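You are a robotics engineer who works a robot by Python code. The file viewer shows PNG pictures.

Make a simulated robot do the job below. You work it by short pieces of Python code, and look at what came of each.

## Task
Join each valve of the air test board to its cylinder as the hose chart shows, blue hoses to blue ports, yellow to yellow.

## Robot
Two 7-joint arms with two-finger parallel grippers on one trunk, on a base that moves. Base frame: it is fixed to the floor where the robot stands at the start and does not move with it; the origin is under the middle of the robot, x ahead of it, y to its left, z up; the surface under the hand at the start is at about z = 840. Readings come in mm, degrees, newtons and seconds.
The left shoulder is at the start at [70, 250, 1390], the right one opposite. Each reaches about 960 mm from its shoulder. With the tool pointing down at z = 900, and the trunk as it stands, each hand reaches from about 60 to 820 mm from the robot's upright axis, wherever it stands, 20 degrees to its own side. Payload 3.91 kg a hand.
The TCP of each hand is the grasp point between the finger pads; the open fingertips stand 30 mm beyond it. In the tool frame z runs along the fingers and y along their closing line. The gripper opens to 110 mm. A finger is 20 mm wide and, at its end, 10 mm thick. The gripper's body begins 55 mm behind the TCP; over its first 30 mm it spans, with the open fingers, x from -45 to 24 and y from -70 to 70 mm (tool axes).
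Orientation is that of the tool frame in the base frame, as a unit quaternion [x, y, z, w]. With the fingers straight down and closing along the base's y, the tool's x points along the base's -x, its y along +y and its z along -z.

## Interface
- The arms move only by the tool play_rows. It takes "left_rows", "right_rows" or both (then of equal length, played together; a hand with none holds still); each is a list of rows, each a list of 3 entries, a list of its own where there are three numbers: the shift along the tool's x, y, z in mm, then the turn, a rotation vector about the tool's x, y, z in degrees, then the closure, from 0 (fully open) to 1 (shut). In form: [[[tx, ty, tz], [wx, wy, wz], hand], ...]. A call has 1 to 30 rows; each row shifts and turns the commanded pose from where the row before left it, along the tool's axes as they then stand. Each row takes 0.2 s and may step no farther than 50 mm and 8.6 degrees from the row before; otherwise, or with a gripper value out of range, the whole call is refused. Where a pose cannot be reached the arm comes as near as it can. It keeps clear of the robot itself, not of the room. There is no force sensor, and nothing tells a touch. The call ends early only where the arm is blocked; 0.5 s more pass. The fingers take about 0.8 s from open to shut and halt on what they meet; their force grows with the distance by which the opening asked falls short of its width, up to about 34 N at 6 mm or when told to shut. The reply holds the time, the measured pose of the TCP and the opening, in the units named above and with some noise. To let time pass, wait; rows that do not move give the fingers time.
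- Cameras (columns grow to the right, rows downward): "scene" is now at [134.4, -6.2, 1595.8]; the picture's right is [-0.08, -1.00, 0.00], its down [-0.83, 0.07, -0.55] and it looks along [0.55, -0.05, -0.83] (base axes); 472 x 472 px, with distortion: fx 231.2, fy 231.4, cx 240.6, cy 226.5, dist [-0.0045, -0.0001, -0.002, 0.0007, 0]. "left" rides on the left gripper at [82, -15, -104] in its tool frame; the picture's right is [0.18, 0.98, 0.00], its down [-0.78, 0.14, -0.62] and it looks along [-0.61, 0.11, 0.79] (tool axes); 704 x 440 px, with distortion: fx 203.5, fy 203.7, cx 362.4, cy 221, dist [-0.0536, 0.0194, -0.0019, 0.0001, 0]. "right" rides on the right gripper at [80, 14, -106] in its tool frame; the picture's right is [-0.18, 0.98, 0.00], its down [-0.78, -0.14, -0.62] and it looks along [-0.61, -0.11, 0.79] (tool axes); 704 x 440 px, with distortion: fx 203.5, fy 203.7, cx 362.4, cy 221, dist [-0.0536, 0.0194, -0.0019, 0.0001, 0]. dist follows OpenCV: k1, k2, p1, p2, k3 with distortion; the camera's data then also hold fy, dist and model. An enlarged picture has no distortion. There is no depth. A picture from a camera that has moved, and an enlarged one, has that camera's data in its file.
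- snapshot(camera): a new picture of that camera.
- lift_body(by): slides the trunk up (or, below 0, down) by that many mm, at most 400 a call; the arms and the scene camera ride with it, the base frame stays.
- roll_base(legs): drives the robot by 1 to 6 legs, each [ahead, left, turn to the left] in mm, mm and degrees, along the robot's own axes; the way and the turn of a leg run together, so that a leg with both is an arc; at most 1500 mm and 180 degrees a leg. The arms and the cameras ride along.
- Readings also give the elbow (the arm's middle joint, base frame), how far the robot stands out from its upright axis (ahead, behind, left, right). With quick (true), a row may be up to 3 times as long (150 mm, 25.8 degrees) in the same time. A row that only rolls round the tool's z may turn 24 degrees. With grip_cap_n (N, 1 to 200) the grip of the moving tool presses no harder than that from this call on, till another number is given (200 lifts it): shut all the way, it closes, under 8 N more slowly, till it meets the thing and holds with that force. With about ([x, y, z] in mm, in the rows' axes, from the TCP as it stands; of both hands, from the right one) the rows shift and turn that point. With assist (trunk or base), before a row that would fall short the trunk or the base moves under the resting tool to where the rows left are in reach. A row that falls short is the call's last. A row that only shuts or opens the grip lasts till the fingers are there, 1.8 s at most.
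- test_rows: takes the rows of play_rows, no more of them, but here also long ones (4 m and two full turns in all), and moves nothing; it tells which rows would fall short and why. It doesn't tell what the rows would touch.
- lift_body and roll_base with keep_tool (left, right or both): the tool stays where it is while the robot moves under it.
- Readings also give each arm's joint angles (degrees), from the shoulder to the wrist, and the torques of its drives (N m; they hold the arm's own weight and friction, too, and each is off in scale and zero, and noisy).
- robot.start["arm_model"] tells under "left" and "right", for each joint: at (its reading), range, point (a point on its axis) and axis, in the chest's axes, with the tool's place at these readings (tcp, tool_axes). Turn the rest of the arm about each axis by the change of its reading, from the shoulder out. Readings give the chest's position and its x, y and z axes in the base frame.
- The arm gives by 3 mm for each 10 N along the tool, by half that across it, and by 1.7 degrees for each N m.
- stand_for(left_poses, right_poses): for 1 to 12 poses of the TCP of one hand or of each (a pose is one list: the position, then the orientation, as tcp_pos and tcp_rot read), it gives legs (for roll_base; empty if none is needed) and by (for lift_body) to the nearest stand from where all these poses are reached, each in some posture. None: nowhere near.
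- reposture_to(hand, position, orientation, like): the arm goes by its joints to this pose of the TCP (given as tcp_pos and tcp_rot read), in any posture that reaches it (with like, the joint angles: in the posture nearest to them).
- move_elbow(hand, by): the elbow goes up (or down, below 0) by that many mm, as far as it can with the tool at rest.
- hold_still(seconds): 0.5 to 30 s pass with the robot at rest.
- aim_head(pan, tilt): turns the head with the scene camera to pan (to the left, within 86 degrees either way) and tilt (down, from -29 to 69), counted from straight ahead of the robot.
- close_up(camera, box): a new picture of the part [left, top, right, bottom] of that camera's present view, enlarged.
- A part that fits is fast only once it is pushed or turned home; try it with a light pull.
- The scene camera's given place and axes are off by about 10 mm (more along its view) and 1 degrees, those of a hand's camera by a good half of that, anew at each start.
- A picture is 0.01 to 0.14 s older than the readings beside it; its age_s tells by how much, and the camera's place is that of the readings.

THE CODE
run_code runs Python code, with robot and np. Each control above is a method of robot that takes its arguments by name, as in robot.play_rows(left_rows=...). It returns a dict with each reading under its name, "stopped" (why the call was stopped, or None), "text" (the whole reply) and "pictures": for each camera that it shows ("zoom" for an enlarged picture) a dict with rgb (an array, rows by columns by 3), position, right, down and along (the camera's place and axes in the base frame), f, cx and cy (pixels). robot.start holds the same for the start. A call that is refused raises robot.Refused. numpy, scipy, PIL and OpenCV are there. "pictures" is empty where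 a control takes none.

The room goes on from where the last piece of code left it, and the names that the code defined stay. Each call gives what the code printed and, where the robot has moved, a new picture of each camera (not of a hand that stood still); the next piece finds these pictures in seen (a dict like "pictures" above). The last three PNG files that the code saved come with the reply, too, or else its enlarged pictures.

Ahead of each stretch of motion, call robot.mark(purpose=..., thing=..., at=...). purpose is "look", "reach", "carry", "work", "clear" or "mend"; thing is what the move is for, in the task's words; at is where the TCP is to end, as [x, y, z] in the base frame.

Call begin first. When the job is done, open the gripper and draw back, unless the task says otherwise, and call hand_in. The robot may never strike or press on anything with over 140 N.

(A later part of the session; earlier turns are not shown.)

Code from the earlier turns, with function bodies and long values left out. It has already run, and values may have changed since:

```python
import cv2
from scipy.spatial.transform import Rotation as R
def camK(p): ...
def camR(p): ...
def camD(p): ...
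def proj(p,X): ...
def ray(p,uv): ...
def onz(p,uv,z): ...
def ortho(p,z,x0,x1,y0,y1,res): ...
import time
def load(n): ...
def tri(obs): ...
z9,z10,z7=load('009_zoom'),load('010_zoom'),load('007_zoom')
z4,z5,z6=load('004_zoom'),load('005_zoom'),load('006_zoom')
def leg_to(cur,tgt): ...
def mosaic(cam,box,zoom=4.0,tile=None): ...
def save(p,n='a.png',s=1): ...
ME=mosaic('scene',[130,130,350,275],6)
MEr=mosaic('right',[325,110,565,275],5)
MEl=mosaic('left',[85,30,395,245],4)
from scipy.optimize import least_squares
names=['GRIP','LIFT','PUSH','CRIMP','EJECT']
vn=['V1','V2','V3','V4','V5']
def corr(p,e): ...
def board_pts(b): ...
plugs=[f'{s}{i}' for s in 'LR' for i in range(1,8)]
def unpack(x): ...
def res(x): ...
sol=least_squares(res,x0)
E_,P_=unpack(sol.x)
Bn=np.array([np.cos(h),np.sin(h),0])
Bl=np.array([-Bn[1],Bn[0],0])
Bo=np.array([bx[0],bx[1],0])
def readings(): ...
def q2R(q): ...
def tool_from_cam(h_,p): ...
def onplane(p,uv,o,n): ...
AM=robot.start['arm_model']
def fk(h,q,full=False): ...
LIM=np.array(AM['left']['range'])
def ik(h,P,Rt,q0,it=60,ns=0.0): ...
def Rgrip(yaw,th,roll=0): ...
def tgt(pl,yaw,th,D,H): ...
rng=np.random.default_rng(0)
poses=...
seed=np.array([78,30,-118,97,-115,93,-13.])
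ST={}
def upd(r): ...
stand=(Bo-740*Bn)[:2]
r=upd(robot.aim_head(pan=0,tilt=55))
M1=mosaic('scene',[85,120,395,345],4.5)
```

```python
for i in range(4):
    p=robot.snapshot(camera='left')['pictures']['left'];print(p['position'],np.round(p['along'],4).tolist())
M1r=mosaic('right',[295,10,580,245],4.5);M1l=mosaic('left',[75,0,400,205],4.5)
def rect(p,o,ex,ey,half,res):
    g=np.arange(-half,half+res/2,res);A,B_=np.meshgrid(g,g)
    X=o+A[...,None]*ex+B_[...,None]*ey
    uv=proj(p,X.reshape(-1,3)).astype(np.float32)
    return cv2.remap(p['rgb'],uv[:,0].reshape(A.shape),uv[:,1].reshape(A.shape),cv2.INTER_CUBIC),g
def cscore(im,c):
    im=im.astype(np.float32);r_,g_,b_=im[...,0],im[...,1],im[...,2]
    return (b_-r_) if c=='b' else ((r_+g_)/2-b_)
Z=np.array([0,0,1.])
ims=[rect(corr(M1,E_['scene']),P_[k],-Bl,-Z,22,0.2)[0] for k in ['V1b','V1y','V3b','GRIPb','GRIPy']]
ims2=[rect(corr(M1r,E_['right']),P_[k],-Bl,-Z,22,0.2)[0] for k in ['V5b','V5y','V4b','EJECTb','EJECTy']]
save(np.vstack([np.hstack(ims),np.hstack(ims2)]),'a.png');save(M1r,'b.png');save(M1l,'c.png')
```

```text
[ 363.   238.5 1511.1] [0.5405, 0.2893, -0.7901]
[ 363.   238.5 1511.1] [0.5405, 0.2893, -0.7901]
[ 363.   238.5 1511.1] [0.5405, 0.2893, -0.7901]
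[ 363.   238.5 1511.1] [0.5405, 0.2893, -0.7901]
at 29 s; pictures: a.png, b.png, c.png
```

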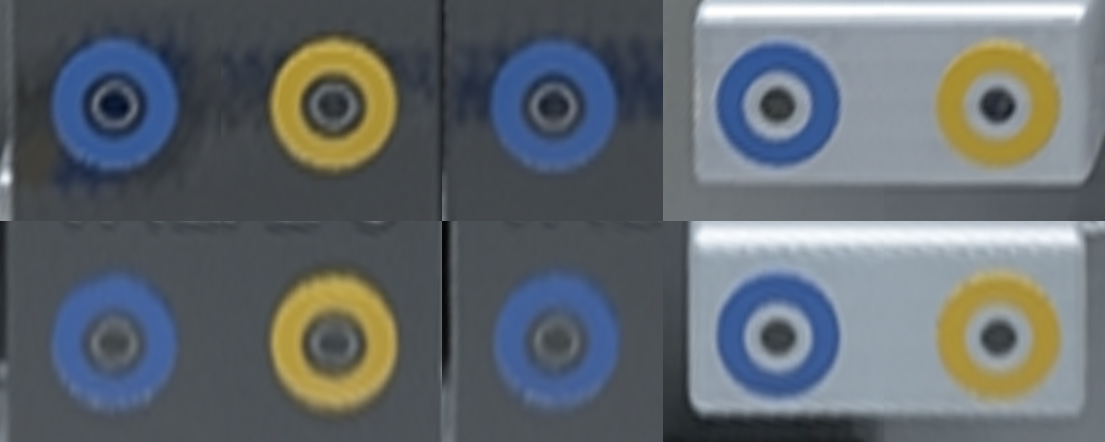

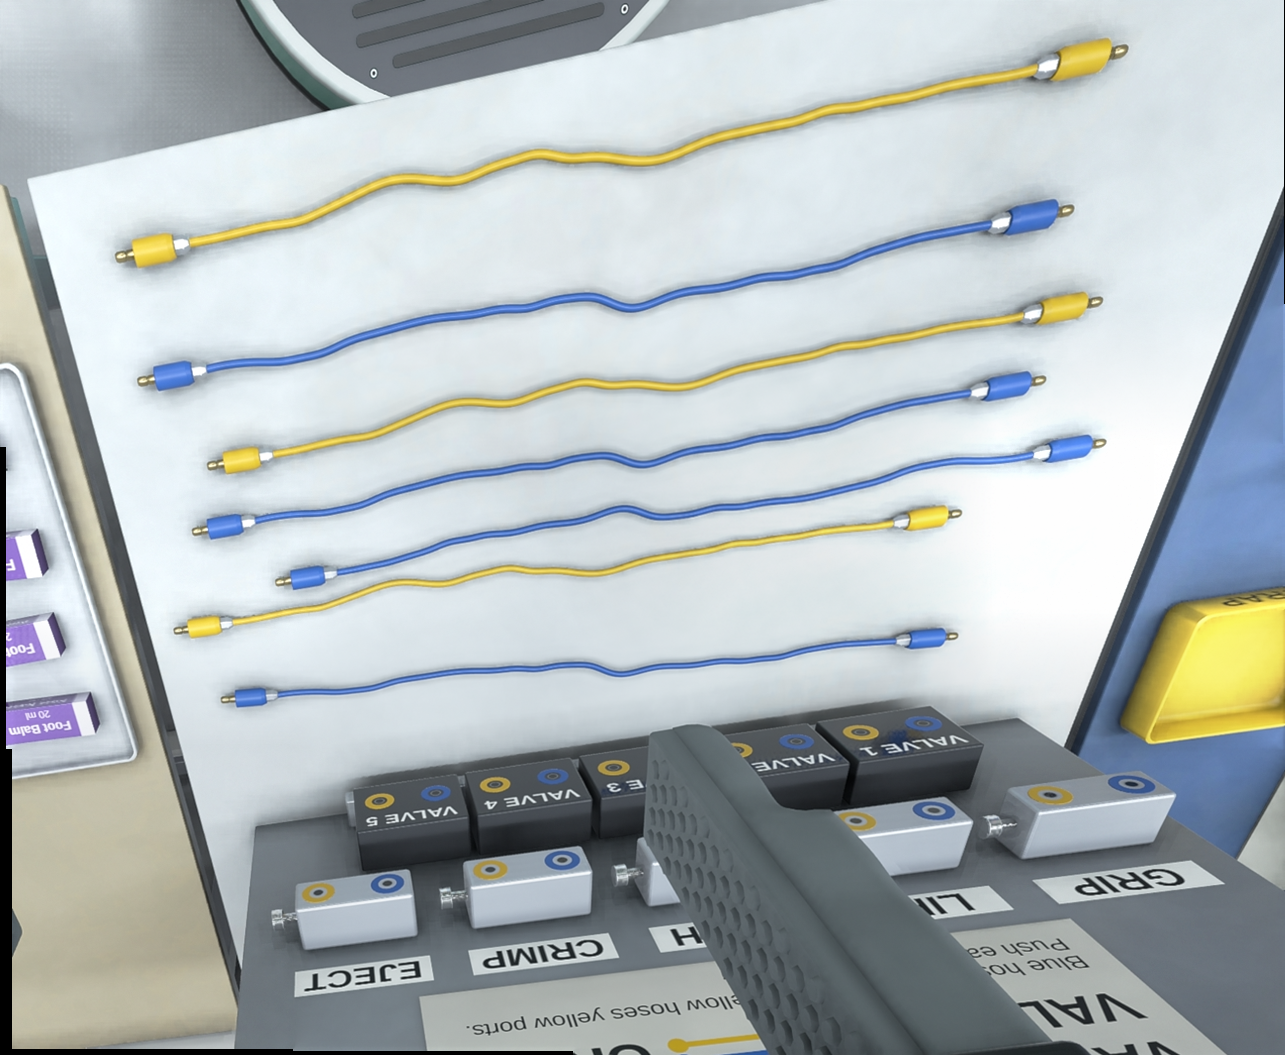

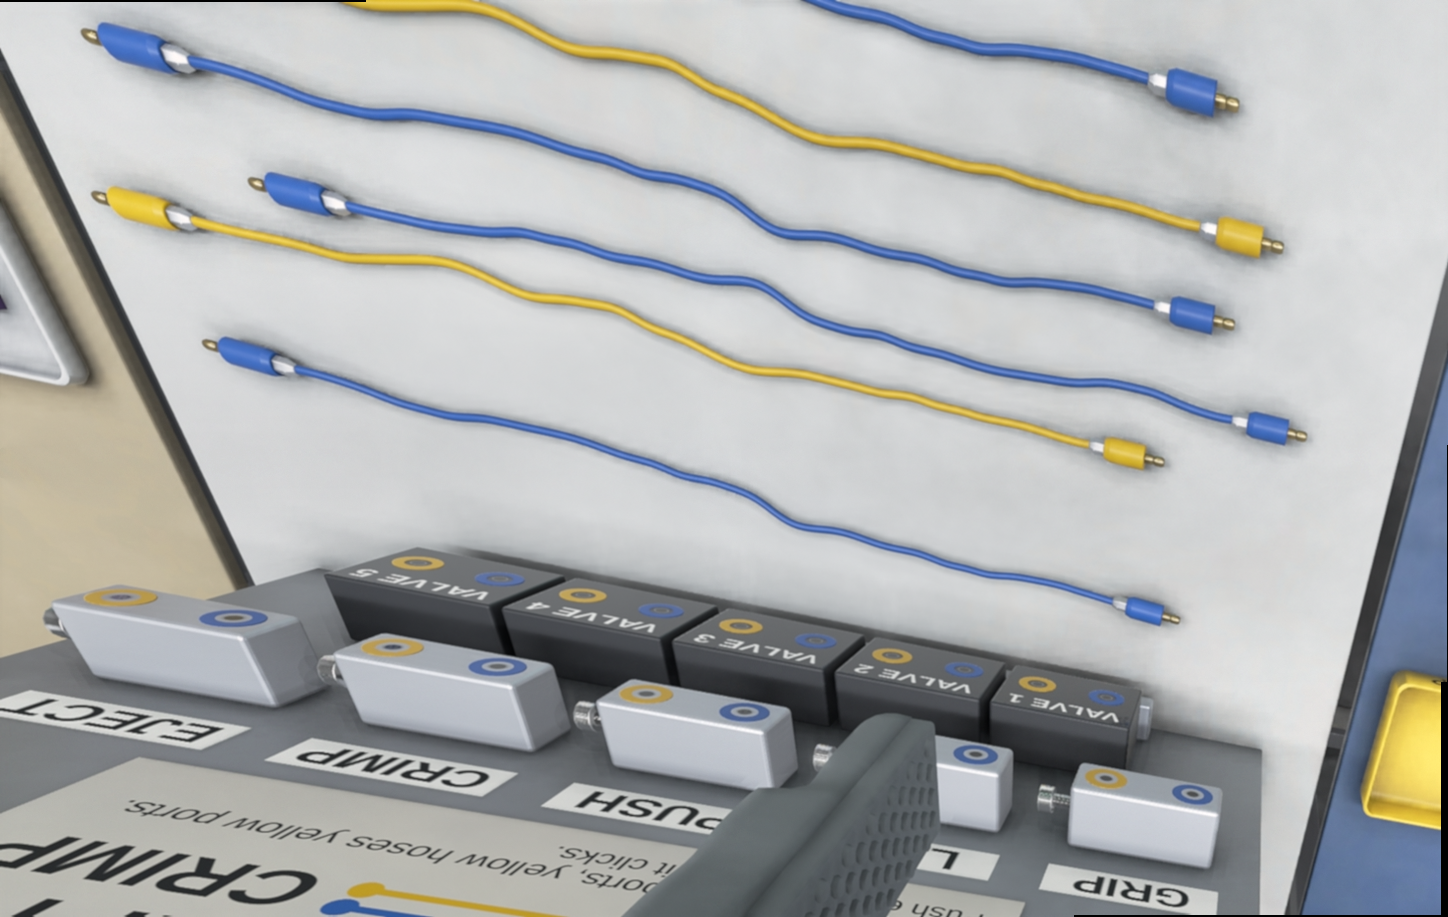

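```python
from scipy.ndimage import map_coordinates, gaussian_filter, gaussian_filter1d
from scipy.spatial import ConvexHull
PORTS=[n+c for n in names+vn for c in 'by']
PCOL={f'{s}{i+1}':c for s in 'LR' for i,c in enumerate('bybbyby')}
def inside(p,uv,m=3):
    h,w=p['rgb'].shape[:2];uv=np.atleast_2d(uv)
    return (uv[:,0]>m)&(uv[:,0]<w-m)&(uv[:,1]>m)&(uv[:,1]<h-m)
def find_port(p,X,c,srch=6,minfrac=0.45):
    """p: corrected picture; returns the ring's centre on the plane through X, and the share of its rim that was seen"""
    if not inside(p,proj(p,X),-20)[0]: return None
    res=0.2;im,g=rect(p,X,-Bl,-Z,16+srch,res)
    s=gaussian_filter(cscore(im,c),1.2)
    t=np.arange(-15,15.01,res);rr=np.hypot(*np.meshgrid(t,t))
    T=((rr>6.8)&(rr<12.2))*1.0;N=((rr<6.2)|((rr>12.8)&(rr<15)))*1.0
    m=cv2.matchTemplate(np.clip(s,0,70).astype(np.float32),(T/T.sum()-N/N.sum()).astype(np.float32),cv2.TM_CCORR)
    i,j=np.unravel_index(m.argmax(),m.shape)
    if m.max()<12: return None
    ctr=np.array([g[j]+15,g[i]+15]);an=np.arange(72)*np.pi/36;dirs=np.c_[np.cos(an),np.sin(an)]
    for it in range(2):
        pts=[];rad=[]
        for r0,sg in((12.5,-1),(6.5,1)):
            ts=np.arange(-2.0,2.01,0.1)
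            Q=ctr+dirs[:,None,:]*(r0+ts)[None,:,None]
            v=map_coordinates(s,[(Q[...,1]-g[0])/res,(Q[...,0]-g[0])/res],order=1)
            d=sg*np.gradient(gaussian_filter1d(v,2,axis=1),axis=1)
            for a in range(72):
                k=d[a].argmax()
                if 3<k<len(ts)-4 and sg*(v[a,-1]-v[a,0])>25:
                    w=np.clip(d[a]-0.5*d[a,k],0,None);pts.append(ctr+dirs[a]*(r0+(w*ts).sum()/w.sum()));rad.append(0 if sg<0 else 1)
        if len(pts)<30: return None
        pts=np.array(pts);rad=np.array(rad)
        f=lambda x:np.r_[np.linalg.norm(pts-x[:2],axis=1)-x[2:][rad],(x[2:]-[12.5,6.5])*1.5]
        so=least_squares(f,np.r_[ctr,12.5,6.5],loss='cauchy',f_scale=0.25);ctr=so.x[:2]
    fr=(np.abs(so.fun[:-2])<0.5).sum()/144
    if fr<minfrac: return None
    return X-Bl*ctr[0]-Z*ctr[1],fr,so.x[2:]
PR_,PL_=8.0,27.0
def cyl_pts(c,a,r,l0,l1,n=40):
    e1=np.cross(a,[0.13,0.21,0.97]);e1/=np.linalg.norm(e1);e2=np.cross(a,e1)
    an=np.arange(n)*2*np.pi/n;ring=r*(np.outer(np.cos(an),e1)+np.outer(np.sin(an),e2))
    return np.vstack([c+a*l0+ring,c+a*l1+ring])
def find_plug_far(p,X,c,a):
    uv=proj(p,X)
    if not inside(p,uv,30)[0]: return None
    pts=proj(p,cyl_pts(X,a,PR_,-PL_/2,PL_/2));hull=pts[ConvexHull(pts).vertices]
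    sz=np.ptp(pts,axis=0).max();W=int(sz*1.2)+6
    o=np.round(uv[0]).astype(int)-W
    pat=cv2.warpAffine(p['rgb'],np.array([[1,0,-o[0]],[0,1,-o[1]]],float),(2*W+1,2*W+1))
    s=cscore(pat,c);T=np.zeros((2*W+1,2*W+1),np.uint8);cv2.fillConvexPoly(T,np.round((hull-o)*16).astype(np.int32),255,cv2.LINE_AA,4)
    T=T.astype(np.float32)/255;k=int(sz*0.75);Tc=T[W-k:W+k+1,W-k:W+k+1]
    m=cv2.matchTemplate(np.clip(s/np.percentile(s,97),0,1).astype(np.float32),Tc,cv2.TM_CCOEFF_NORMED)
    i,j=np.unravel_index(m.argmax(),m.shape)
    if m.max()<0.8 or min(i,j)<1 or i>m.shape[0]-2 or j>m.shape[1]-2: return None
    sub=lambda a_,b_,c_:0.5*(a_-c_)/(a_-2*b_+c_)
    return uv[0]+[j+sub(*m[i,j-1:j+2])-(W-k),i+sub(*m[i-1:i+2,j])-(W-k)],m.max()
VIEWS=[];STATIC=set(plugs);FREE=set(PORTS)
def add_view(p,cam,wt=1.0,verbose=True,use_plugs=True):
    pc=corr(p,E_[cam]);ob={}
    for k in FREE:
        f=find_port(pc,P_[k],k[-1])
        if f is not None: ob[k]=(proj(pc,f[0])[0],max(0.5,0.15*p['f']/np.linalg.norm(P_[k]-pc['position'])))
    if use_plugs:
      for k in STATIC:
        if np.linalg.norm(P_[k]-pc['position'])<170: continue
        f=find_plug_far(pc,P_[k],PCOL[k],Bl)
        if f is not None: ob[k]=(f[0],max(0.7,0.6*p['f']/np.linalg.norm(P_[k]-pc['position'])))
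    VIEWS.append(dict(cam=cam,p={k:v for k,v in p.items() if k!='rgb'},ob=ob,wt=wt))
    if verbose: print(cam,len(ob),sorted(ob))
XB=sol.x.copy()
def bundle(verbose=True):
    global XB,E_,P_,Bn,Bl,Bo,VN
    nv=len(VIEWS);n0=58
    for V in VIEWS:
        V['k']=list(V['ob']);V['uv']=np.array([V['ob'][k][0] for k in V['k']]);V['s']=np.array([V['ob'][k][1] for k in V['k']])[:,None]
    def res(x):
        E,P=unpack(x[:n0]);r=[]
        for i,V in enumerate(VIEWS):
            e=x[n0+6*i:n0+6*i+6]
            if V['k']: r.append(((proj(corr(V['p'],E[V['cam']]+e),[P[k] for k in V['k']])-V['uv'])/V['s']).ravel())
            r.append(e/(np.array([.3,.3,.3,.1,.1,.1])*V['wt']))
        r+=[E['scene']/[7,7,10,.7,.7,.7],E['left']/[4,4,6,.4,.4,.4],E['right']/[4,4,6,.4,.4,.4]]
        return np.concatenate(r)
    x=np.r_[XB,np.zeros(n0+6*nv-len(XB))]
    so=least_squares(res,x,loss='soft_l1',x_scale='jac',max_nfev=25);XB=so.x;E_,P_=unpack(XB[:n0]);VN=XB[n0:].reshape(-1,6)
    b=XB[18:29];h=np.radians(b[2]);Bn=np.array([np.cos(h),np.sin(h),0]);Bl=np.array([-Bn[1],Bn[0],0]);Bo=np.array([b[0],b[1],0])
    if verbose:
        sd=np.sqrt(np.diag(np.linalg.pinv(so.jac.T@so.jac)))
        print('rms',np.sqrt(np.mean(so.fun**2)).round(2))
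        for i,c in enumerate(['scene','left','right']): print(c,E_[c],'+-',sd[6*i:6*i+6])
        print('board',XB[18:30],'\n  +-',sd[18:30])
def toB(X): return (np.asarray(X)-Bo)@np.array([Bn,Bl,Z]).T
def toW(b): return Bo+np.asarray(b,float)@np.array([Bn,Bl,Z])
for p,c,w in((ME,'scene',4),(MEr,'right',4),(MEl,'left',4),(M1,'scene',1),(M1r,'right',1),(M1l,'left',1),(z9,'scene',4),(z10,'scene',4),(z7,'right',4),(z5,'right',4),(z6,'left',4)): add_view(p,c,w)
t0=time.time();bundle();print(time.time()-t0);print(VN)
print({k:toB(P_[k]).round(1).tolist() for k in plugs})
```

```text
scene 34 ['CRIMPb', 'CRIMPy', 'EJECTb', 'EJECTy', 'GRIPb', 'GRIPy', 'L1', 'L2', 'L3', 'L4', 'L5', 'L6', 'L7', 'LIFTb', 'LIFTy', 'PUSHb', 'PUSHy', 'R1', 'R2', 'R3', 'R4', 'R5', 'R6', 'R7', 'V1b', 'V1y', 'V2b', 'V2y', 'V3b', 'V3y', 'V4b', 'V4y', 'V5b', 'V5y']
right 22 ['CRIMPb', 'CRIMPy', 'EJECTb', 'EJECTy', 'L5', 'L7', 'PUSHb', 'PUSHy', 'R1', 'R2', 'R3', 'R4', 'R5', 'R6', 'R7', 'V2y', 'V3b', 'V3y', 'V4b', 'V4y', 'V5b', 'V5y']
left 19 ['EJECTb', 'EJECTy', 'L1', 'L2', 'L3', 'L4', 'L5', 'L6', 'L7', 'R1', 'R2', 'R3', 'R5', 'V1b', 'V1y', 'V2b', 'V2y', 'V3b', 'V5y']
scene 34 ['CRIMPb', 'CRIMPy', 'EJECTb', 'EJECTy', 'GRIPb', 'GRIPy', 'L1', 'L2', 'L3', 'L4', 'L5', 'L6', 'L7', 'LIFTb', 'LIFTy', 'PUSHb', 'PUSHy', 'R1', 'R2', 'R3', 'R4', 'R5', 'R6', 'R7', 'V1b', 'V1y', 'V2b', 'V2y', 'V3b', 'V3y', 'V4b', 'V4y', 'V5b', 'V5y']
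right 27 ['CRIMPb', 'CRIMPy', 'EJECTb', 'EJECTy', 'GRIPb', 'GRIPy', 'L2', 'L5', 'L7', 'LIFTb', 'LIFTy', 'R1', 'R2', 'R3', 'R4', 'R5', 'R6', 'R7', 'V1b', 'V1y', 'V2b', 'V2y', 'V3y', 'V4b', 'V4y', 'V5b', 'V5y']
left 25 ['CRIMPb', 'CRIMPy', 'EJECTb', 'EJECTy', 'GRIPb', 'GRIPy', 'L1', 'L2', 'L3', 'L4', 'L5', 'L6', 'LIFTb', 'PUSHb', 'PUSHy', 'V1b', 'V1y', 'V2b', 'V2y', 'V3b', 'V3y', 'V4b', 'V4y', 'V5b', 'V5y']
scene 10 ['GRIPb', 'GRIPy', 'L1', 'LIFTb', 'LIFTy', 'PUSHb', 'V1b', 'V1y', 'V2b', 'V2y']
scene 13 ['CRIMPb', 'CRIMPy', 'EJECTb', 'EJECTy', 'PUSHb', 'PUSHy', 'V2y', 'V3b', 'V3y', 'V4b', 'V4y', 'V5b', 'V5y']
right 20 ['CRIMPb', 'CRIMPy', 'EJECTb', 'EJECTy', 'GRIPb', 'GRIPy', 'L1', 'LIFTb', 'LIFTy', 'PUSHb', 'V1b', 'V1y', 'V2b', 'V2y', 'V3b', 'V3y', 'V4b', 'V4y', 'V5b', 'V5y']
right 29 ['CRIMPb', 'CRIMPy', 'EJECTb', 'EJECTy', 'GRIPb', 'GRIPy', 'L1', 'L2', 'L5', 'LIFTb', 'LIFTy', 'PUSHb', 'R1', 'R2', 'R3', 'R4', 'R5', 'R6', 'R7', 'V1b', 'V1y', 'V2b', 'V2y', 'V3b', 'V3y', 'V4b', 'V4y', 'V5b', 'V5y']
left 4 ['L1', 'L2', 'L3', 'L4']
rms 0.53
scene [ 3.13 -0.36 -4.    0.29  0.38  0.27] +- [2.57 3.28 4.36 0.17 0.16 0.18]
left [-0.04  8.81  2.42 -0.19  0.64  0.02] +- [2.59 3.58 4.15 0.18 0.17 0.17]
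right [-0.19 -2.08  5.48  0.02 -0.12 -0.18] +- [2.31 3.18 4.15 0.17 0.15 0.18]
board [ 687.13   37.68   17.04  898.35 1024.16   98.16   48.08  128.06   52.02    8.14   -0.54  849.41] 
  +- [3.65 2.51 0.19 5.03 4.77 0.45 0.24 0.58 0.25 0.11 0.4  5.11]
2.364271879196167
[[-0.11 -2.42 -0.73 -0.11  0.03  0.02]
 [-0.18 -0.05  1.18  0.14 -0.02 -0.  ]
 [ 0.13 -2.38  0.51 -0.06 -0.15  0.15]
 [-0.01  0.04  0.04  0.01  0.01  0.01]
 [ 0.01  0.01 -0.13 -0.   -0.01 -0.02]
 [-0.01  0.1  -0.02 -0.01  0.03 -0.01]
 [ 0.15  0.22 -0.1   0.02 -0.04 -0.05]
 [ 0.16  0.21 -0.02  0.02 -0.03 -0.04]
 [-0.09  0.04  0.72 -0.02  0.01  0.09]
 [ 0.06 -0.28  0.8  -0.04  0.    0.1 ]
 [ 0.01 -0.1  -0.03  0.13 -0.02  0.04]]
{'L1': [-50.1, 236.4, 849.4], 'L2': [-145.6, 214.0, 849.4], 'L3': [-177.7, 301.4, 849.4], 'L4': [-225.5, 245.6, 849.4], 'L5': [-266.7, 269.5, 849.4], 'L6': [-319.6, 231.8, 849.4], 'L7': [-390.8, 239.0, 849.4], 'R1': [-90.2, -317.1, 849.4], 'R2': [-154.9, -343.8, 849.4], 'R3': [-178.9, -253.4, 849.4], 'R4': [-225.5, -309.5, 849.4], 'R5': [-267.3, -288.8, 849.4], 'R6': [-325.7, -323.6, 849.4], 'R7': [-394.0, -319.8, 849.4]}
at 29 s; pictures: none, as the robot has not moved
```

```python
from scipy.interpolate import PchipInterpolator
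from scipy.spatial.transform import Slerp
GP=np.array([0,0,24.])   # point between the finger ends where a plug is held
def hd(): return np.degrees(np.arctan2(Bn[1],Bn[0]))
def RB(yaw,th,roll=0): return Rgrip(hd()+yaw,th,roll)
def pose(b,yaw,th,roll=0,gp=GP):
    Rt=RB(yaw,th,roll);return toW(b)-Rt@gp,Rt
def meas(h): return np.array(ST[h+'_tcp_pos'],float),q2R(ST[h+'_tcp_rot'])
def showB(h,gp=GP):
    p,Rt=meas(h);M=R.from_euler('z',-hd(),degrees=True).as_matrix()@Rt@np.array([[-1,0,0],[0,1,0],[0,0,-1.]])
    e=R.from_matrix(M).as_euler('ZXY',degrees=True)
    return toB(p+Rt@gp).round(2),np.array([e[0],-e[2],e[1]]).round(2)
def clo(mm): return float(np.clip(1-mm/110,0,1))
CMD={};GRIP={'left':0.0,'right':0.0}
def dense(h,wps,gp=GP,n=400):
    """smooth path of the held point through way poses (tcp,R); returns poses and a way parameter"""
    W=[CMD.get(h) or meas(h)]+list(wps)
    X=np.array([p+Rt@gp for p,Rt in W]);Rs=[Rt for p,Rt in W]
    ref=R.from_matrix(Rs[len(Rs)//2]);rv=np.array([(ref.inv()*R.from_matrix(x)).as_rotvec() for x in Rs])
    d=np.array([max(np.linalg.norm(X[i+1]-X[i]),np.linalg.norm(rv[i+1]-rv[i])*250,1e-3) for i in range(len(W)-1)])
    s=np.r_[0,np.cumsum(d**0.75)];s/=s[-1];t=np.linspace(0,1,n)
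    Xi=PchipInterpolator(s,toB(X))(t);Ri=(ref*R.from_rotvec(PchipInterpolator(s,rv)(t))).as_matrix()
    return toW(Xi)-Ri@gp,Ri,np.interp(t,s,np.arange(len(W)))
def plan(paths,step=36,turn=6.5,grips=None,nmin=1):
    D={};N=nmin
    for h,w in paths.items():
        Pp,Ri,k=dense(h,w)
        c=np.maximum(np.linalg.norm(np.diff(Pp,axis=0),axis=1)/step,np.degrees((R.from_matrix(Ri[:-1]).inv()*R.from_matrix(Ri[1:])).magnitude())/turn)+1e-9
        D[h]=(Pp,Ri,k,np.r_[0,np.cumsum(c)]);L=D[h][3][-1]
        N=max(N,int(np.ceil(L+(1.5 if L>1.5 else 0))))
    v=np.ones(N)
    if N>=3: v[0]=v[-1]=0.4
    if N>=6: v[1]=v[-2]=0.8
    u=np.r_[0,np.cumsum(v)]/v.sum();out={};seq={}
    for h,(Pp,Ri,k,c) in D.items():
        idx=np.interp(u*c[-1],c,np.arange(len(c)))
        Ps=np.array([np.interp(idx,np.arange(len(c)),Pp[:,j]) for j in range(3)]).T
        Rs=Slerp(np.arange(len(c)),R.from_matrix(Ri))(np.clip(idx,0,len(c)-1)).as_matrix();ks=np.interp(idx,np.arange(len(c)),k)
        g=(grips or {}).get(h,GRIP[h]);rows=[]
        for i in range(N):
            gi=g(ks[i+1]) if callable(g) else GRIP[h]+(g-GRIP[h])*min(1,(i+1)/max(1,N*0.7))
            rows.append([(Rs[i].T@(Ps[i+1]-Ps[i])).tolist(),np.degrees(R.from_matrix(Rs[i].T@Rs[i+1]).as_rotvec()).tolist(),float(gi)])
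        out[h]=rows;seq[h]=(Ps,Rs)
    return out,seq
def go(paths,step=36,turn=6.5,grips=None,nmin=1,test=False,quiet=False,**kw):
    rows,seq=plan(paths,step,turn,grips,nmin);N=len(next(iter(rows.values())))
    if test:
        for h in rows:
            rr=rows[h]
            if N>30:
                Ps,Rs=seq[h];ii=np.round(np.linspace(0,N,31)).astype(int)
                rr=[[(Rs[a].T@(Ps[b]-Ps[a])).tolist(),np.degrees(R.from_matrix(Rs[a].T@Rs[b]).as_rotvec()).tolist(),0.] for a,b in zip(ii[:-1],ii[1:])]
            print(h,N,robot.test_rows(**{h+'_rows':rr})['text'])
        return
    for a in range(0,N,30):
        r=upd(robot.play_rows(**{h+'_rows':rows[h][a:a+30] for h in rows},**kw));b=min(N,a+30)
        for h in rows: CMD[h]=(seq[h][0][b],seq[h][1][b]);GRIP[h]=rows[h][b-1][2]
        if r['stopped']:
            print('STOPPED',r['stopped'],r['text'])
            for h in rows: CMD[h]=meas(h)
            break
    if not quiet:
        for h in rows:
            p,Rt=meas(h)
            print(h,N,'rows',*showB(h),'lag',toB(p+Rt@GP)-toB(CMD[h][0]+CMD[h][1]@GP),'gap',ST[h+'_finger_gap'],'q',np.round(ST[h+'_joint angles']))
    return r
def mark(purpose,thing,P): robot.mark(purpose=purpose,thing=thing,at=[float(x) for x in P[0]])
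pR=pose([-270,-300,1080],-45,25);pL=pose([-210,250,1080],45,25)
cp=np.array(ST['chest position']);cA=np.array(ST['chest axes']).T
qR,e,m=ik('right',cA.T@(pR[0]-cp),cA.T@pR[1],[80,35,-105,100,-115,80,-60],ns=0.3);print(qR,e,m)
go({'left':[pL]},test=True)
mark('reach','first blue hose, right plug',pR)
r=upd(robot.reposture_to(hand='right',position=pR[0].tolist(),orientation=R.from_matrix(pR[1]).as_quat().tolist(),like=qR.tolist()))
print(r['stopped'],showB('right'),ST['right_joint angles'])
mark('reach','first blue hose, left plug',pL)
r=go({'left':[pL]},step=42,grips={'left':clo(60)})
```

```text
[  82.92   59.11 -103.72  131.57 -127.47   91.08  -57.33] 6.36313952487014e-13 12.428431014205074
left 11 every row is in reach
None (array([-270.78, -300.48, 1079.45]), array([-45.02,  25.  ,   0.04])) [81.0, 59.7, -101.4, 132.3, -128.1, 92.2, -57.7]
left 10 rows [-210.49  250.89 1079.76] [44.98 25.07  0.02] lag [-0.49  0.89 -0.24] gap 59.8 q [  81.   47.  -98.  120. -125.   93.  -60.]
at 37 s; pictures: scene, right, left
```

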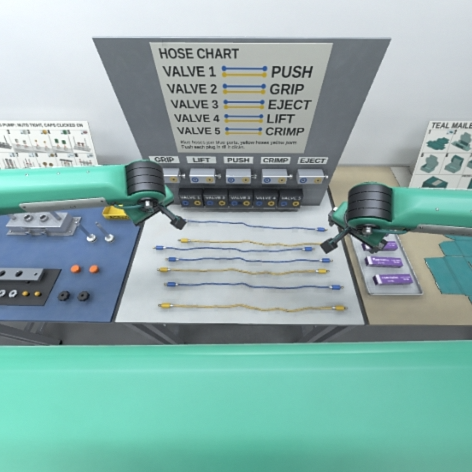

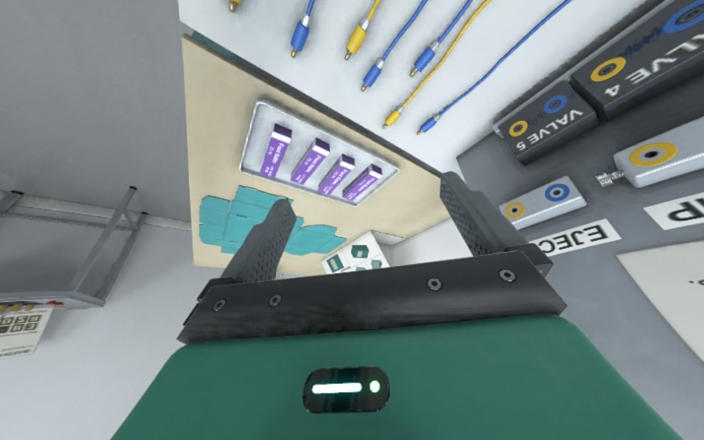

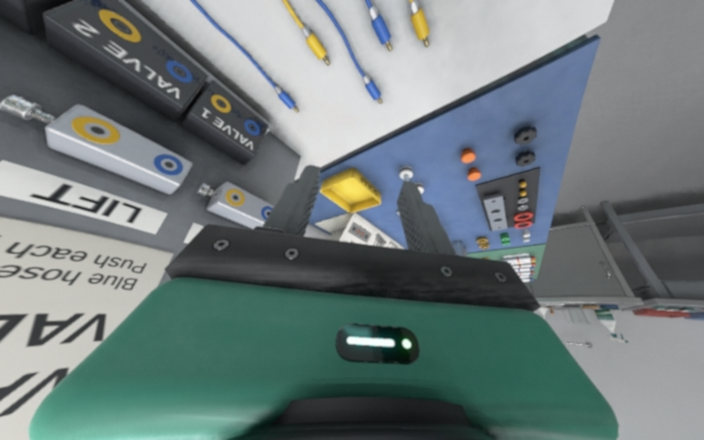

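```python
M2l=mosaic('left',[40,0,450,235],3);M2r=mosaic('right',[210,0,704,235],3)
add_view(M2l,'left');add_view(M2r,'right')
def bundle(verbose=True):
    global XB,E_,P_,Bn,Bl,Bo,VN
    nv=len(VIEWS);n0=58
    for V in VIEWS:
        V['k']=list(V['ob']);V['uv']=np.array([V['ob'][k][0] for k in V['k']]);V['s']=np.array([V['ob'][k][1] for k in V['k']])[:,None]
    def res(x):
        E,P=unpack(x[:n0]);r=[]
        for i,V in enumerate(VIEWS):
            e=x[n0+6*i:n0+6*i+6]
            if V['k']: r.append(((proj(corr(V['p'],E[V['cam']]+e),[P[k] for k in V['k']])-V['uv'])/V['s']).ravel())
            r.append(e/(np.array([.3,.3,.3,.1,.1,.1])*V['wt']))
        r+=[E['scene']/[7,7,10,.7,.7,.7],E['left']/[4,4,6,.4,.4,.4],E['right']/[4,4,6,.4,.4,.4],(x[23:29]-[98,48,128,52,8,0])/[.1,.1,.1,.1,.2,.5]]
        return np.concatenate(r)
    x=np.r_[XB,np.zeros(n0+6*nv-len(XB))]
    so=least_squares(res,x,loss='soft_l1',x_scale='jac',max_nfev=25);XB=so.x;E_,P_=unpack(XB[:n0]);VN=XB[n0:].reshape(-1,6)
    b=XB[18:29];h=np.radians(b[2]);Bn=np.array([np.cos(h),np.sin(h),0]);Bl=np.array([-Bn[1],Bn[0],0]);Bo=np.array([b[0],b[1],0])
    if verbose:
        sd=np.sqrt(np.diag(np.linalg.pinv(so.jac.T@so.jac)))
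        print('rms',np.sqrt(np.mean(so.fun**2)).round(2))
        for i,c in enumerate(['scene','left','right']): print(c,E_[c],'+-',sd[6*i:6*i+6])
        print('board',XB[18:30],'\n  +-',sd[18:30])
bundle();print(VN[-2:]);print({k:toB(P_[k]).round(1).tolist() for k in ['L1','R1']})
def wire(p,segs,col=(255,0,0)):
    im=p['rgb'].copy()
    for s in segs:
        uv=proj(p,np.array(s))
        if (uv>-5000).all(): cv2.polylines(im,[np.round(uv*16).astype(np.int32)],False,col,1,cv2.LINE_AA,4)
    return im
pc=corr(M1,E_['scene'])
for uv in [(423,337),(531,337),(436,392),(311,254),(431,254),(321,282)]: print(uv,toB(onplane(pc,uv,Bo,Bn)[0]))
print('board foot',toB(onz(pc,(350,379),XB[29]-8)[0]))
save(M2l,'a.png');save(M2r,'b.png')
```

```text
left 13 ['GRIPb', 'GRIPy', 'L1', 'L2', 'L3', 'L4', 'L5', 'LIFTb', 'LIFTy', 'V1b', 'V1y', 'V2b', 'V2y']
right 13 ['CRIMPy', 'EJECTb', 'EJECTy', 'R1', 'R2', 'R3', 'R4', 'R5', 'R6', 'V4b', 'V4y', 'V5b', 'V5y']
rms 0.57
scene [ 2.5  -0.05 -2.56  0.25  0.42  0.33] +- [1.35 1.96 1.51 0.14 0.13 0.13]
left [ 0.34  8.5   4.6  -0.02  0.62  0.08] +- [0.96 1.63 1.11 0.13 0.13 0.11]
right [ 0.38 -2.95  6.81  0.1  -0.21 -0.09] +- [0.94 1.6  1.17 0.11 0.12 0.12]
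board [ 686.33   37.46   16.96  897.5  1022.94   98.02   48.01  127.93   51.98    8.1    -0.25  848.77] 
  +- [0.88 0.92 0.12 1.73 1.64 0.07 0.06 0.09 0.06 0.09 0.24 1.88]
[[ 0.11 -0.09  0.12  0.09  0.08  0.01]
 [ 0.   -0.04  0.03  0.03 -0.1   0.05]]
{'L1': [-50.2, 236.1, 848.8], 'R1': [-90.3, -316.8, 848.8]}
(423, 337) [ -0.   239.14 942.97]
(531, 337) [ -0.   146.55 943.93]
(436, 392) [  0.   243.22 869.67]
(311, 254) [   0.    306.3  1036.87]
(431, 254) [  -0.    212.25 1037.75]
(321, 282) [  -0.    307.43 1006.85]
board foot [ 39.39 337.8  840.77]
at 37 s; pictures: a.png, b.png
```

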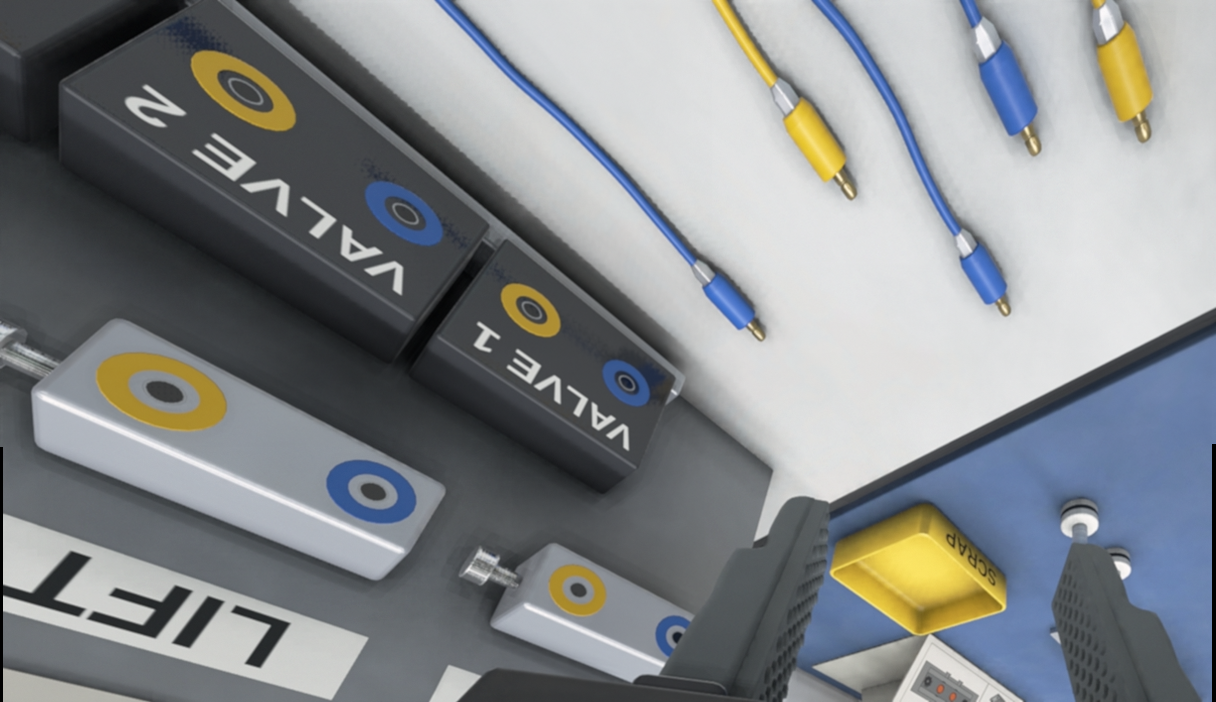

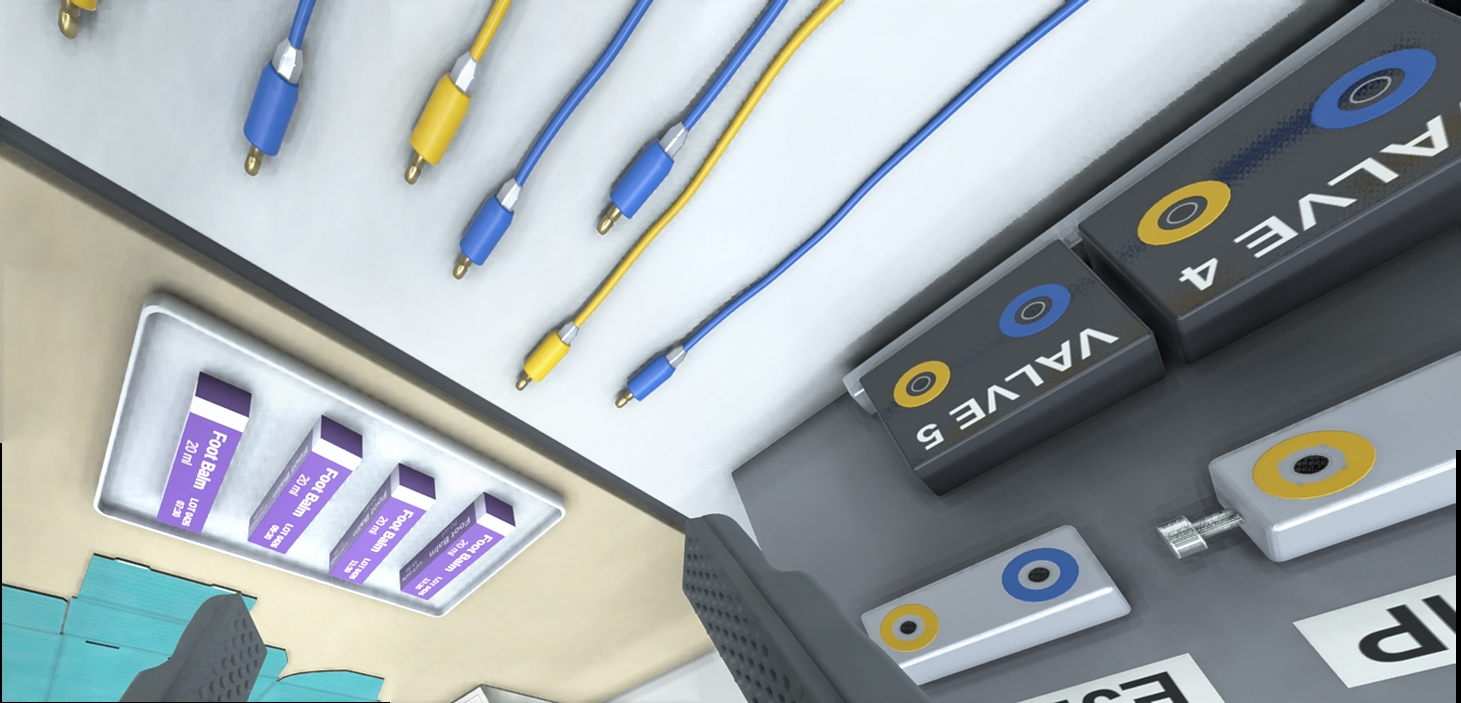

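```python
TH=35.;GP=np.array([1.8,0,27.8])
def boxpts(lo,hi,d=8):
    g=[np.linspace(a,b,max(2,int((b-a)/d)+1)) for a,b in zip(lo,hi)]
    X=np.stack(np.meshgrid(*g,indexing='ij'),-1).reshape(-1,3)
    return X[np.any(np.isclose(X,lo)|np.isclose(X,hi),axis=1)]
def hand_pts(h,gap,fingers=True):
    s=-1 if h=='left' else 1;g=gap/2
    L=[boxpts([-45,-58,-85],[24,58,-55]),boxpts([-26,-60,-104],[26,60,-85]),boxpts([72,s*17-18,-135],[110,s*17+18,-96])]
    an=np.arange(24)*np.pi/12
    for z in range(-240,-100,15): L.append(np.c_[50*np.cos(an),50*np.sin(an),np.full(24,z)])
    if fingers:
        L+=[boxpts([-10,g,8],[10,g+10,30],5),boxpts([-10,-g-10,8],[10,-g,30],5),boxpts([-11,g,-55],[11,g+16,8]),boxpts([-11,-g-16,-55],[11,-g,8])]
    return np.vstack(L)
def boxd(X,lo,hi):
    d=np.maximum(np.array(lo)-X,X-np.array(hi));return np.linalg.norm(np.maximum(d,0),axis=1)+np.minimum(d.max(1),0)
DONE={}
def clearance(h,P,gap):
    X=toB(P[0]+hand_pts(h,gap)@P[1].T);zt=XB[29]-PR_
    o={'table':(X[:,2]-zt).min(),'valves':boxd(X,[0,-250,zt],[40,250,946]).min(),'cyl':boxd(X,[0,-330,1003],[40,312,1041]).min(),'board':boxd(X,[39,-345,zt],[60,345,1500]).min(),
       'tray':boxd(X,[-350,-650,zt],[-40,-400,zt+35]).min(),'scrap':boxd(X,[-110,400,zt],[60,560,zt+40]).min()}
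    for k in DONE:
        b=toB(P_[k]);o[k]=boxd(X,b+[-40,-8,-8],b+[0,8,8]).min()
    return o
def check(paths,gaps,show=25):
    rows,seq=plan(paths,step=10,turn=2.5);best={}
    for h in paths:
        for i,P in enumerate(zip(*seq[h])):
            for k,v in clearance(h,P,gaps[h]).items(): 
                if v<best.get((h,k),(1e9,))[0]: best[(h,k)]=(round(float(v),1),round(i/(len(seq[h][0])-1),2))
    from scipy.spatial import cKDTree
    hs=['left','right'];n=len(next(iter(seq.values()))[0]);dm=1e9
    for i in range(n):
        Q=[]
        for h in hs:
            P=(seq[h][0][i],seq[h][1][i]) if h in seq else meas(h);Q.append(P[0]+hand_pts(h,30)@P[1].T)
        dm=min(dm,cKDTree(Q[0]).query(Q[1])[0].min())
    print('clear',{k:v for k,v in best.items() if v[0]<show},'hands',round(dm))
def pose(b,yaw,th=35.,roll=0,gp=None):
    Rt=RB(yaw,th,roll);return toW(b)-Rt@(GP if gp is None else gp),Rt
showB.__defaults__=(GP,);dense.__defaults__=(GP,400)
bL=toB(P_['L1']);bR=toB(P_['R1'])
for ro in (-7,7): print(ro,clearance('left',pose(bL+[0,0,1.5],78,35,ro),28))
print(clearance('right',pose(bR,-90),28))
```

```text
-7 {'table': np.float64(0.11816520461297841), 'valves': np.float64(7.9414917607367235), 'cyl': np.float64(28.561413024899775), 'board': np.float64(46.05275538934556), 'tray': np.float64(455.3971410389347), 'scrap': np.float64(148.08762500111462)}
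7 {'table': np.float64(0.11816520461297841), 'valves': np.float64(-13.458889425872716), 'cyl': np.float64(3.931956268385261), 'board': np.float64(23.482451092328184), 'tray': np.float64(450.9501916985721), 'scrap': np.float64(148.33928604359278)}
{'table': np.float64(1.4945387244856647), 'valves': np.float64(30.283148194976455), 'cyl': np.float64(40.283148194976455), 'board': np.float64(69.28314819497646), 'tray': np.float64(72.28509634165636), 'scrap': np.float64(536.2184324946269)}
at 37 s; pictures: none, as the robot has not moved
```

```python
paths={'left':[pose(bL+[-55,0,110],72,33,-5),pose(bL+[-12,0,45],78,35,-7)],'right':[pose(bR+[-40,0,110],-82,33),pose(bR+[0,0,45],-90)]}
check(paths,{'left':40,'right':60})
go(paths,test=True)
mark('reach','first blue hose',paths['left'][-1])
r=go(paths,grips={'left':clo(29),'right':clo(28)})
M3l=mosaic('left',[150,0,480,260],4);M3r=mosaic('right',[240,20,620,260],4)
save(M3l,'a.png');save(M3r,'b.png')
```

```text
clear {('left', 'cyl'): (20.7, 1.0)} hands 176
left 10 every row is in reach
right 10 every row is in reach
left 10 rows [-63.52 236.14 895.33] [77.75 34.86 -6.92] lag [-1.35 -0.    1.57] gap 29.0 q [  67.   21. -101.   70. -135.   86.  -39.]
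right 10 rows [ -89.77 -315.23  893.61] [-89.78  35.07   0.12] lag [ 0.51  1.56 -0.15] gap 28.4 q [  66.   28. -100.   69. -127.   90.  -38.]
at 40 s; pictures: scene, right, left, a.png, b.png
```

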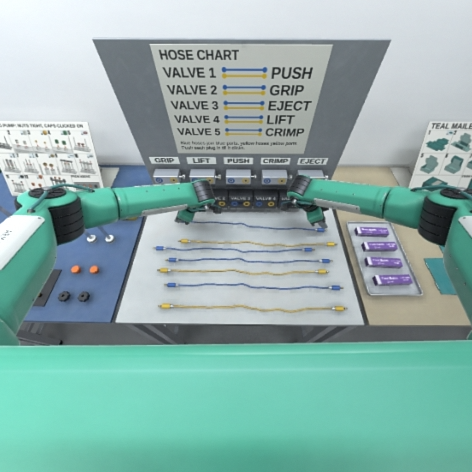

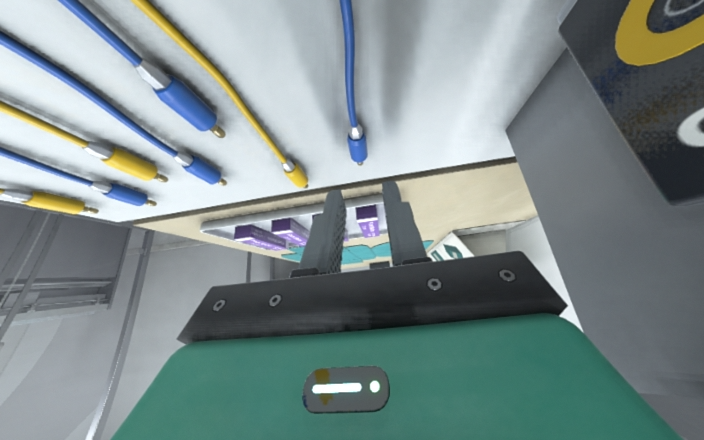

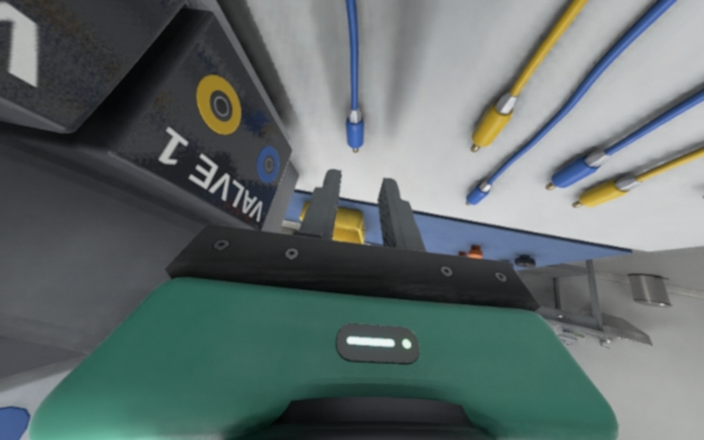

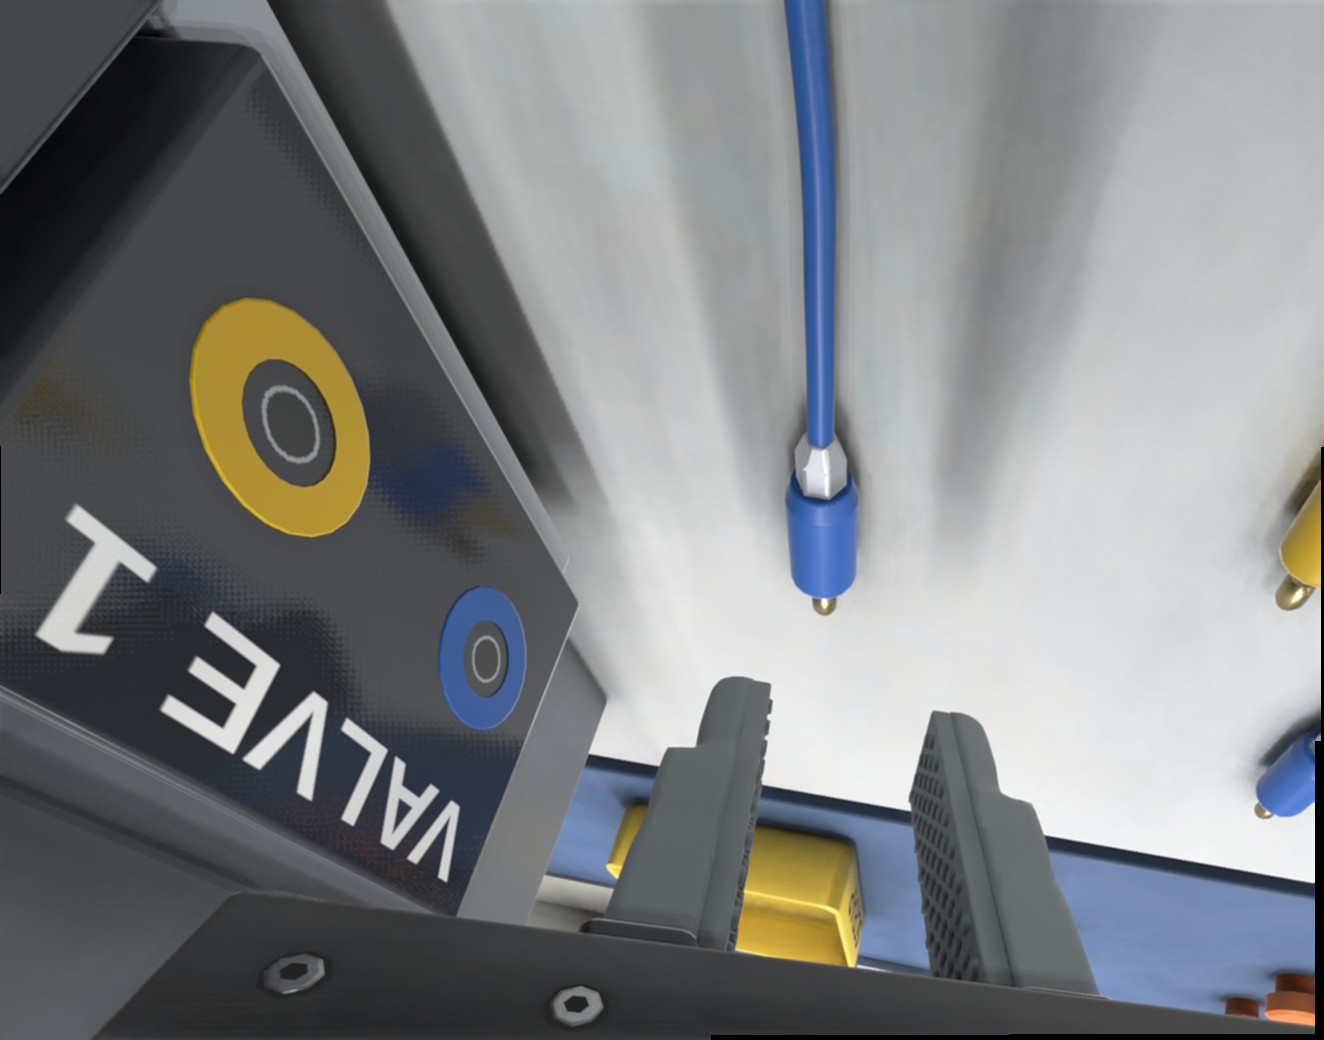

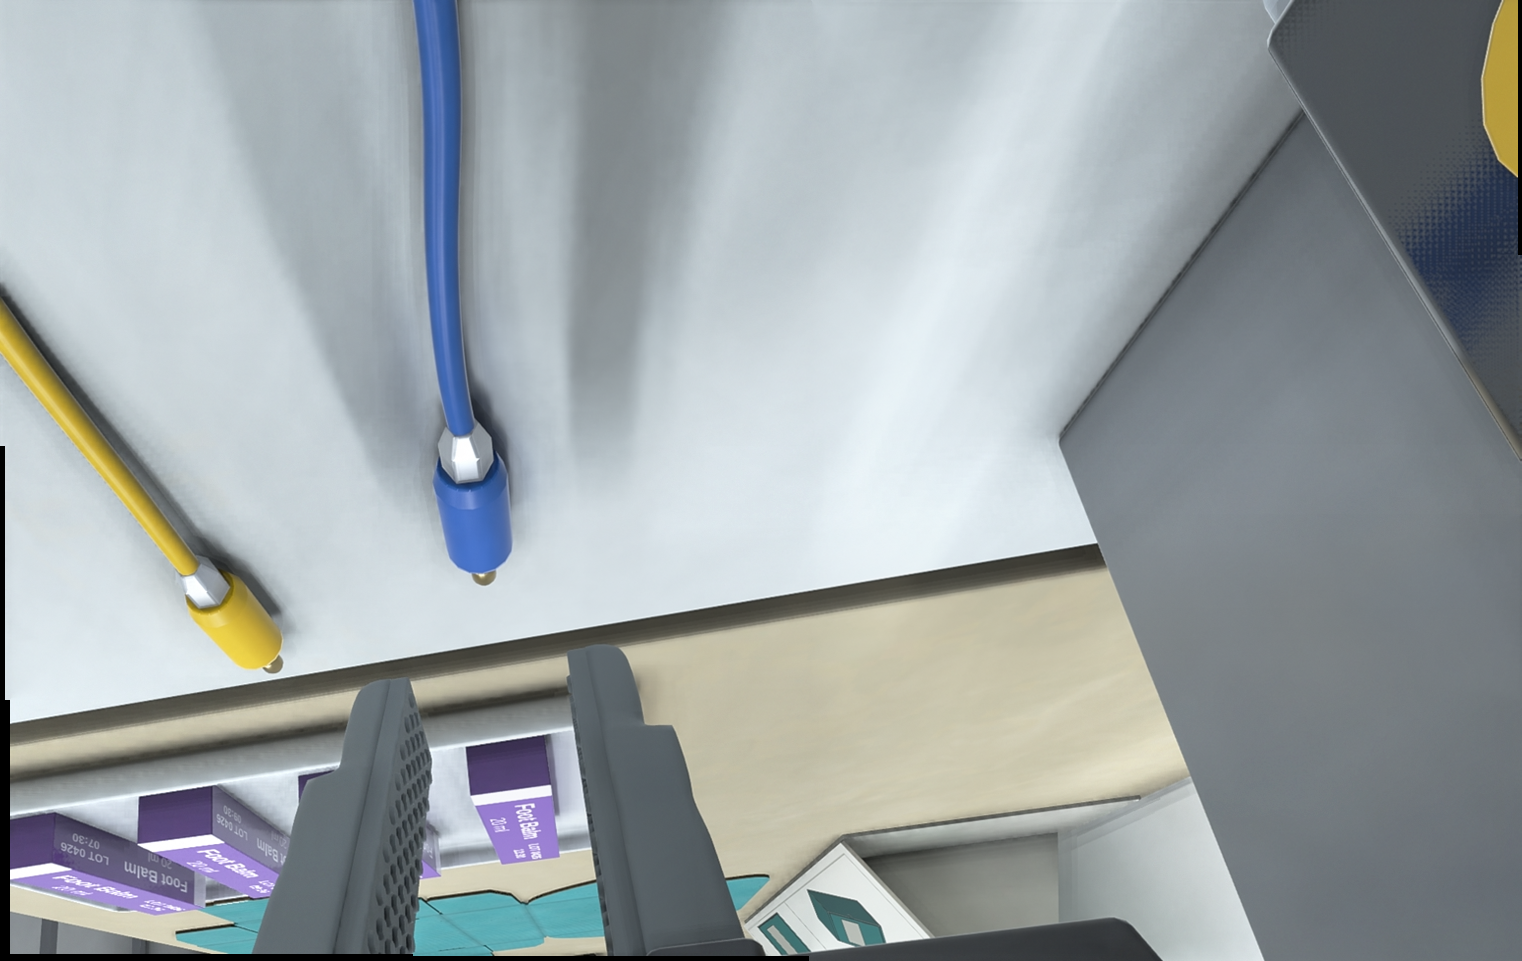

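```python
M3l2=mosaic('left',[440,60,660,230],3.5);M3r2=mosaic('right',[70,40,330,225],3.5)
add_view(M3l,'left');add_view(M3l2,'left');add_view(M3r,'right');add_view(M3r2,'right')
bundle()
ims=[]
for p,c,k,sg in((M2r,'right','R6',-1),(M2r,'right','R5',-1),(M2l,'left','L4',1),(M1,'scene','L7',1),(M1,'scene','R7',-1),(M3r2,'right','R3',-1)):
    pc=corr(p,E_[c]);a=Bl*sg;d=P_[k]-pc['position'];e=np.cross(a,d);e/=np.linalg.norm(e)
    im,g=rect(pc,P_[k],a,e,35,0.125);im=im[160:400].copy()
    for x in range(-30,31,10): cv2.line(im,(int((x+35)*8),0),(int((x+35)*8),12),(255,0,0),1)
    for y in(-8,0,8): cv2.line(im,(0,120+y*8),(30,120+y*8),(255,0,0),1)
    ims.append(im)
save(np.vstack([np.hstack(ims[i:i+2]) for i in(0,2,4)]),'a.png');save(M3r2,'b.png')
```

```text
left 2 ['V1b', 'V1y']
left 1 ['L5']
right 0 []
right 2 ['R5', 'R6']
rms 0.66
scene [ 2.31  0.15 -2.75  0.34  0.45  0.37] +- [1.27 1.96 1.3  0.13 0.12 0.11]
left [ 0.26  8.83  4.47 -0.13  0.6   0.15] +- [0.76 1.57 0.85 0.13 0.11 0.11]
right [ 0.31 -2.53  6.55  0.02 -0.29 -0.07] +- [0.83 1.61 1.03 0.11 0.12 0.09]
board [ 687.54   37.39   16.91  898.22 1023.72   98.06   48.04  127.98   51.99    8.11   -0.47  848.51] 
  +- [0.67 0.61 0.08 1.56 1.48 0.07 0.06 0.08 0.06 0.09 0.25 1.71]
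at 40 s; pictures: a.png, b.png
```

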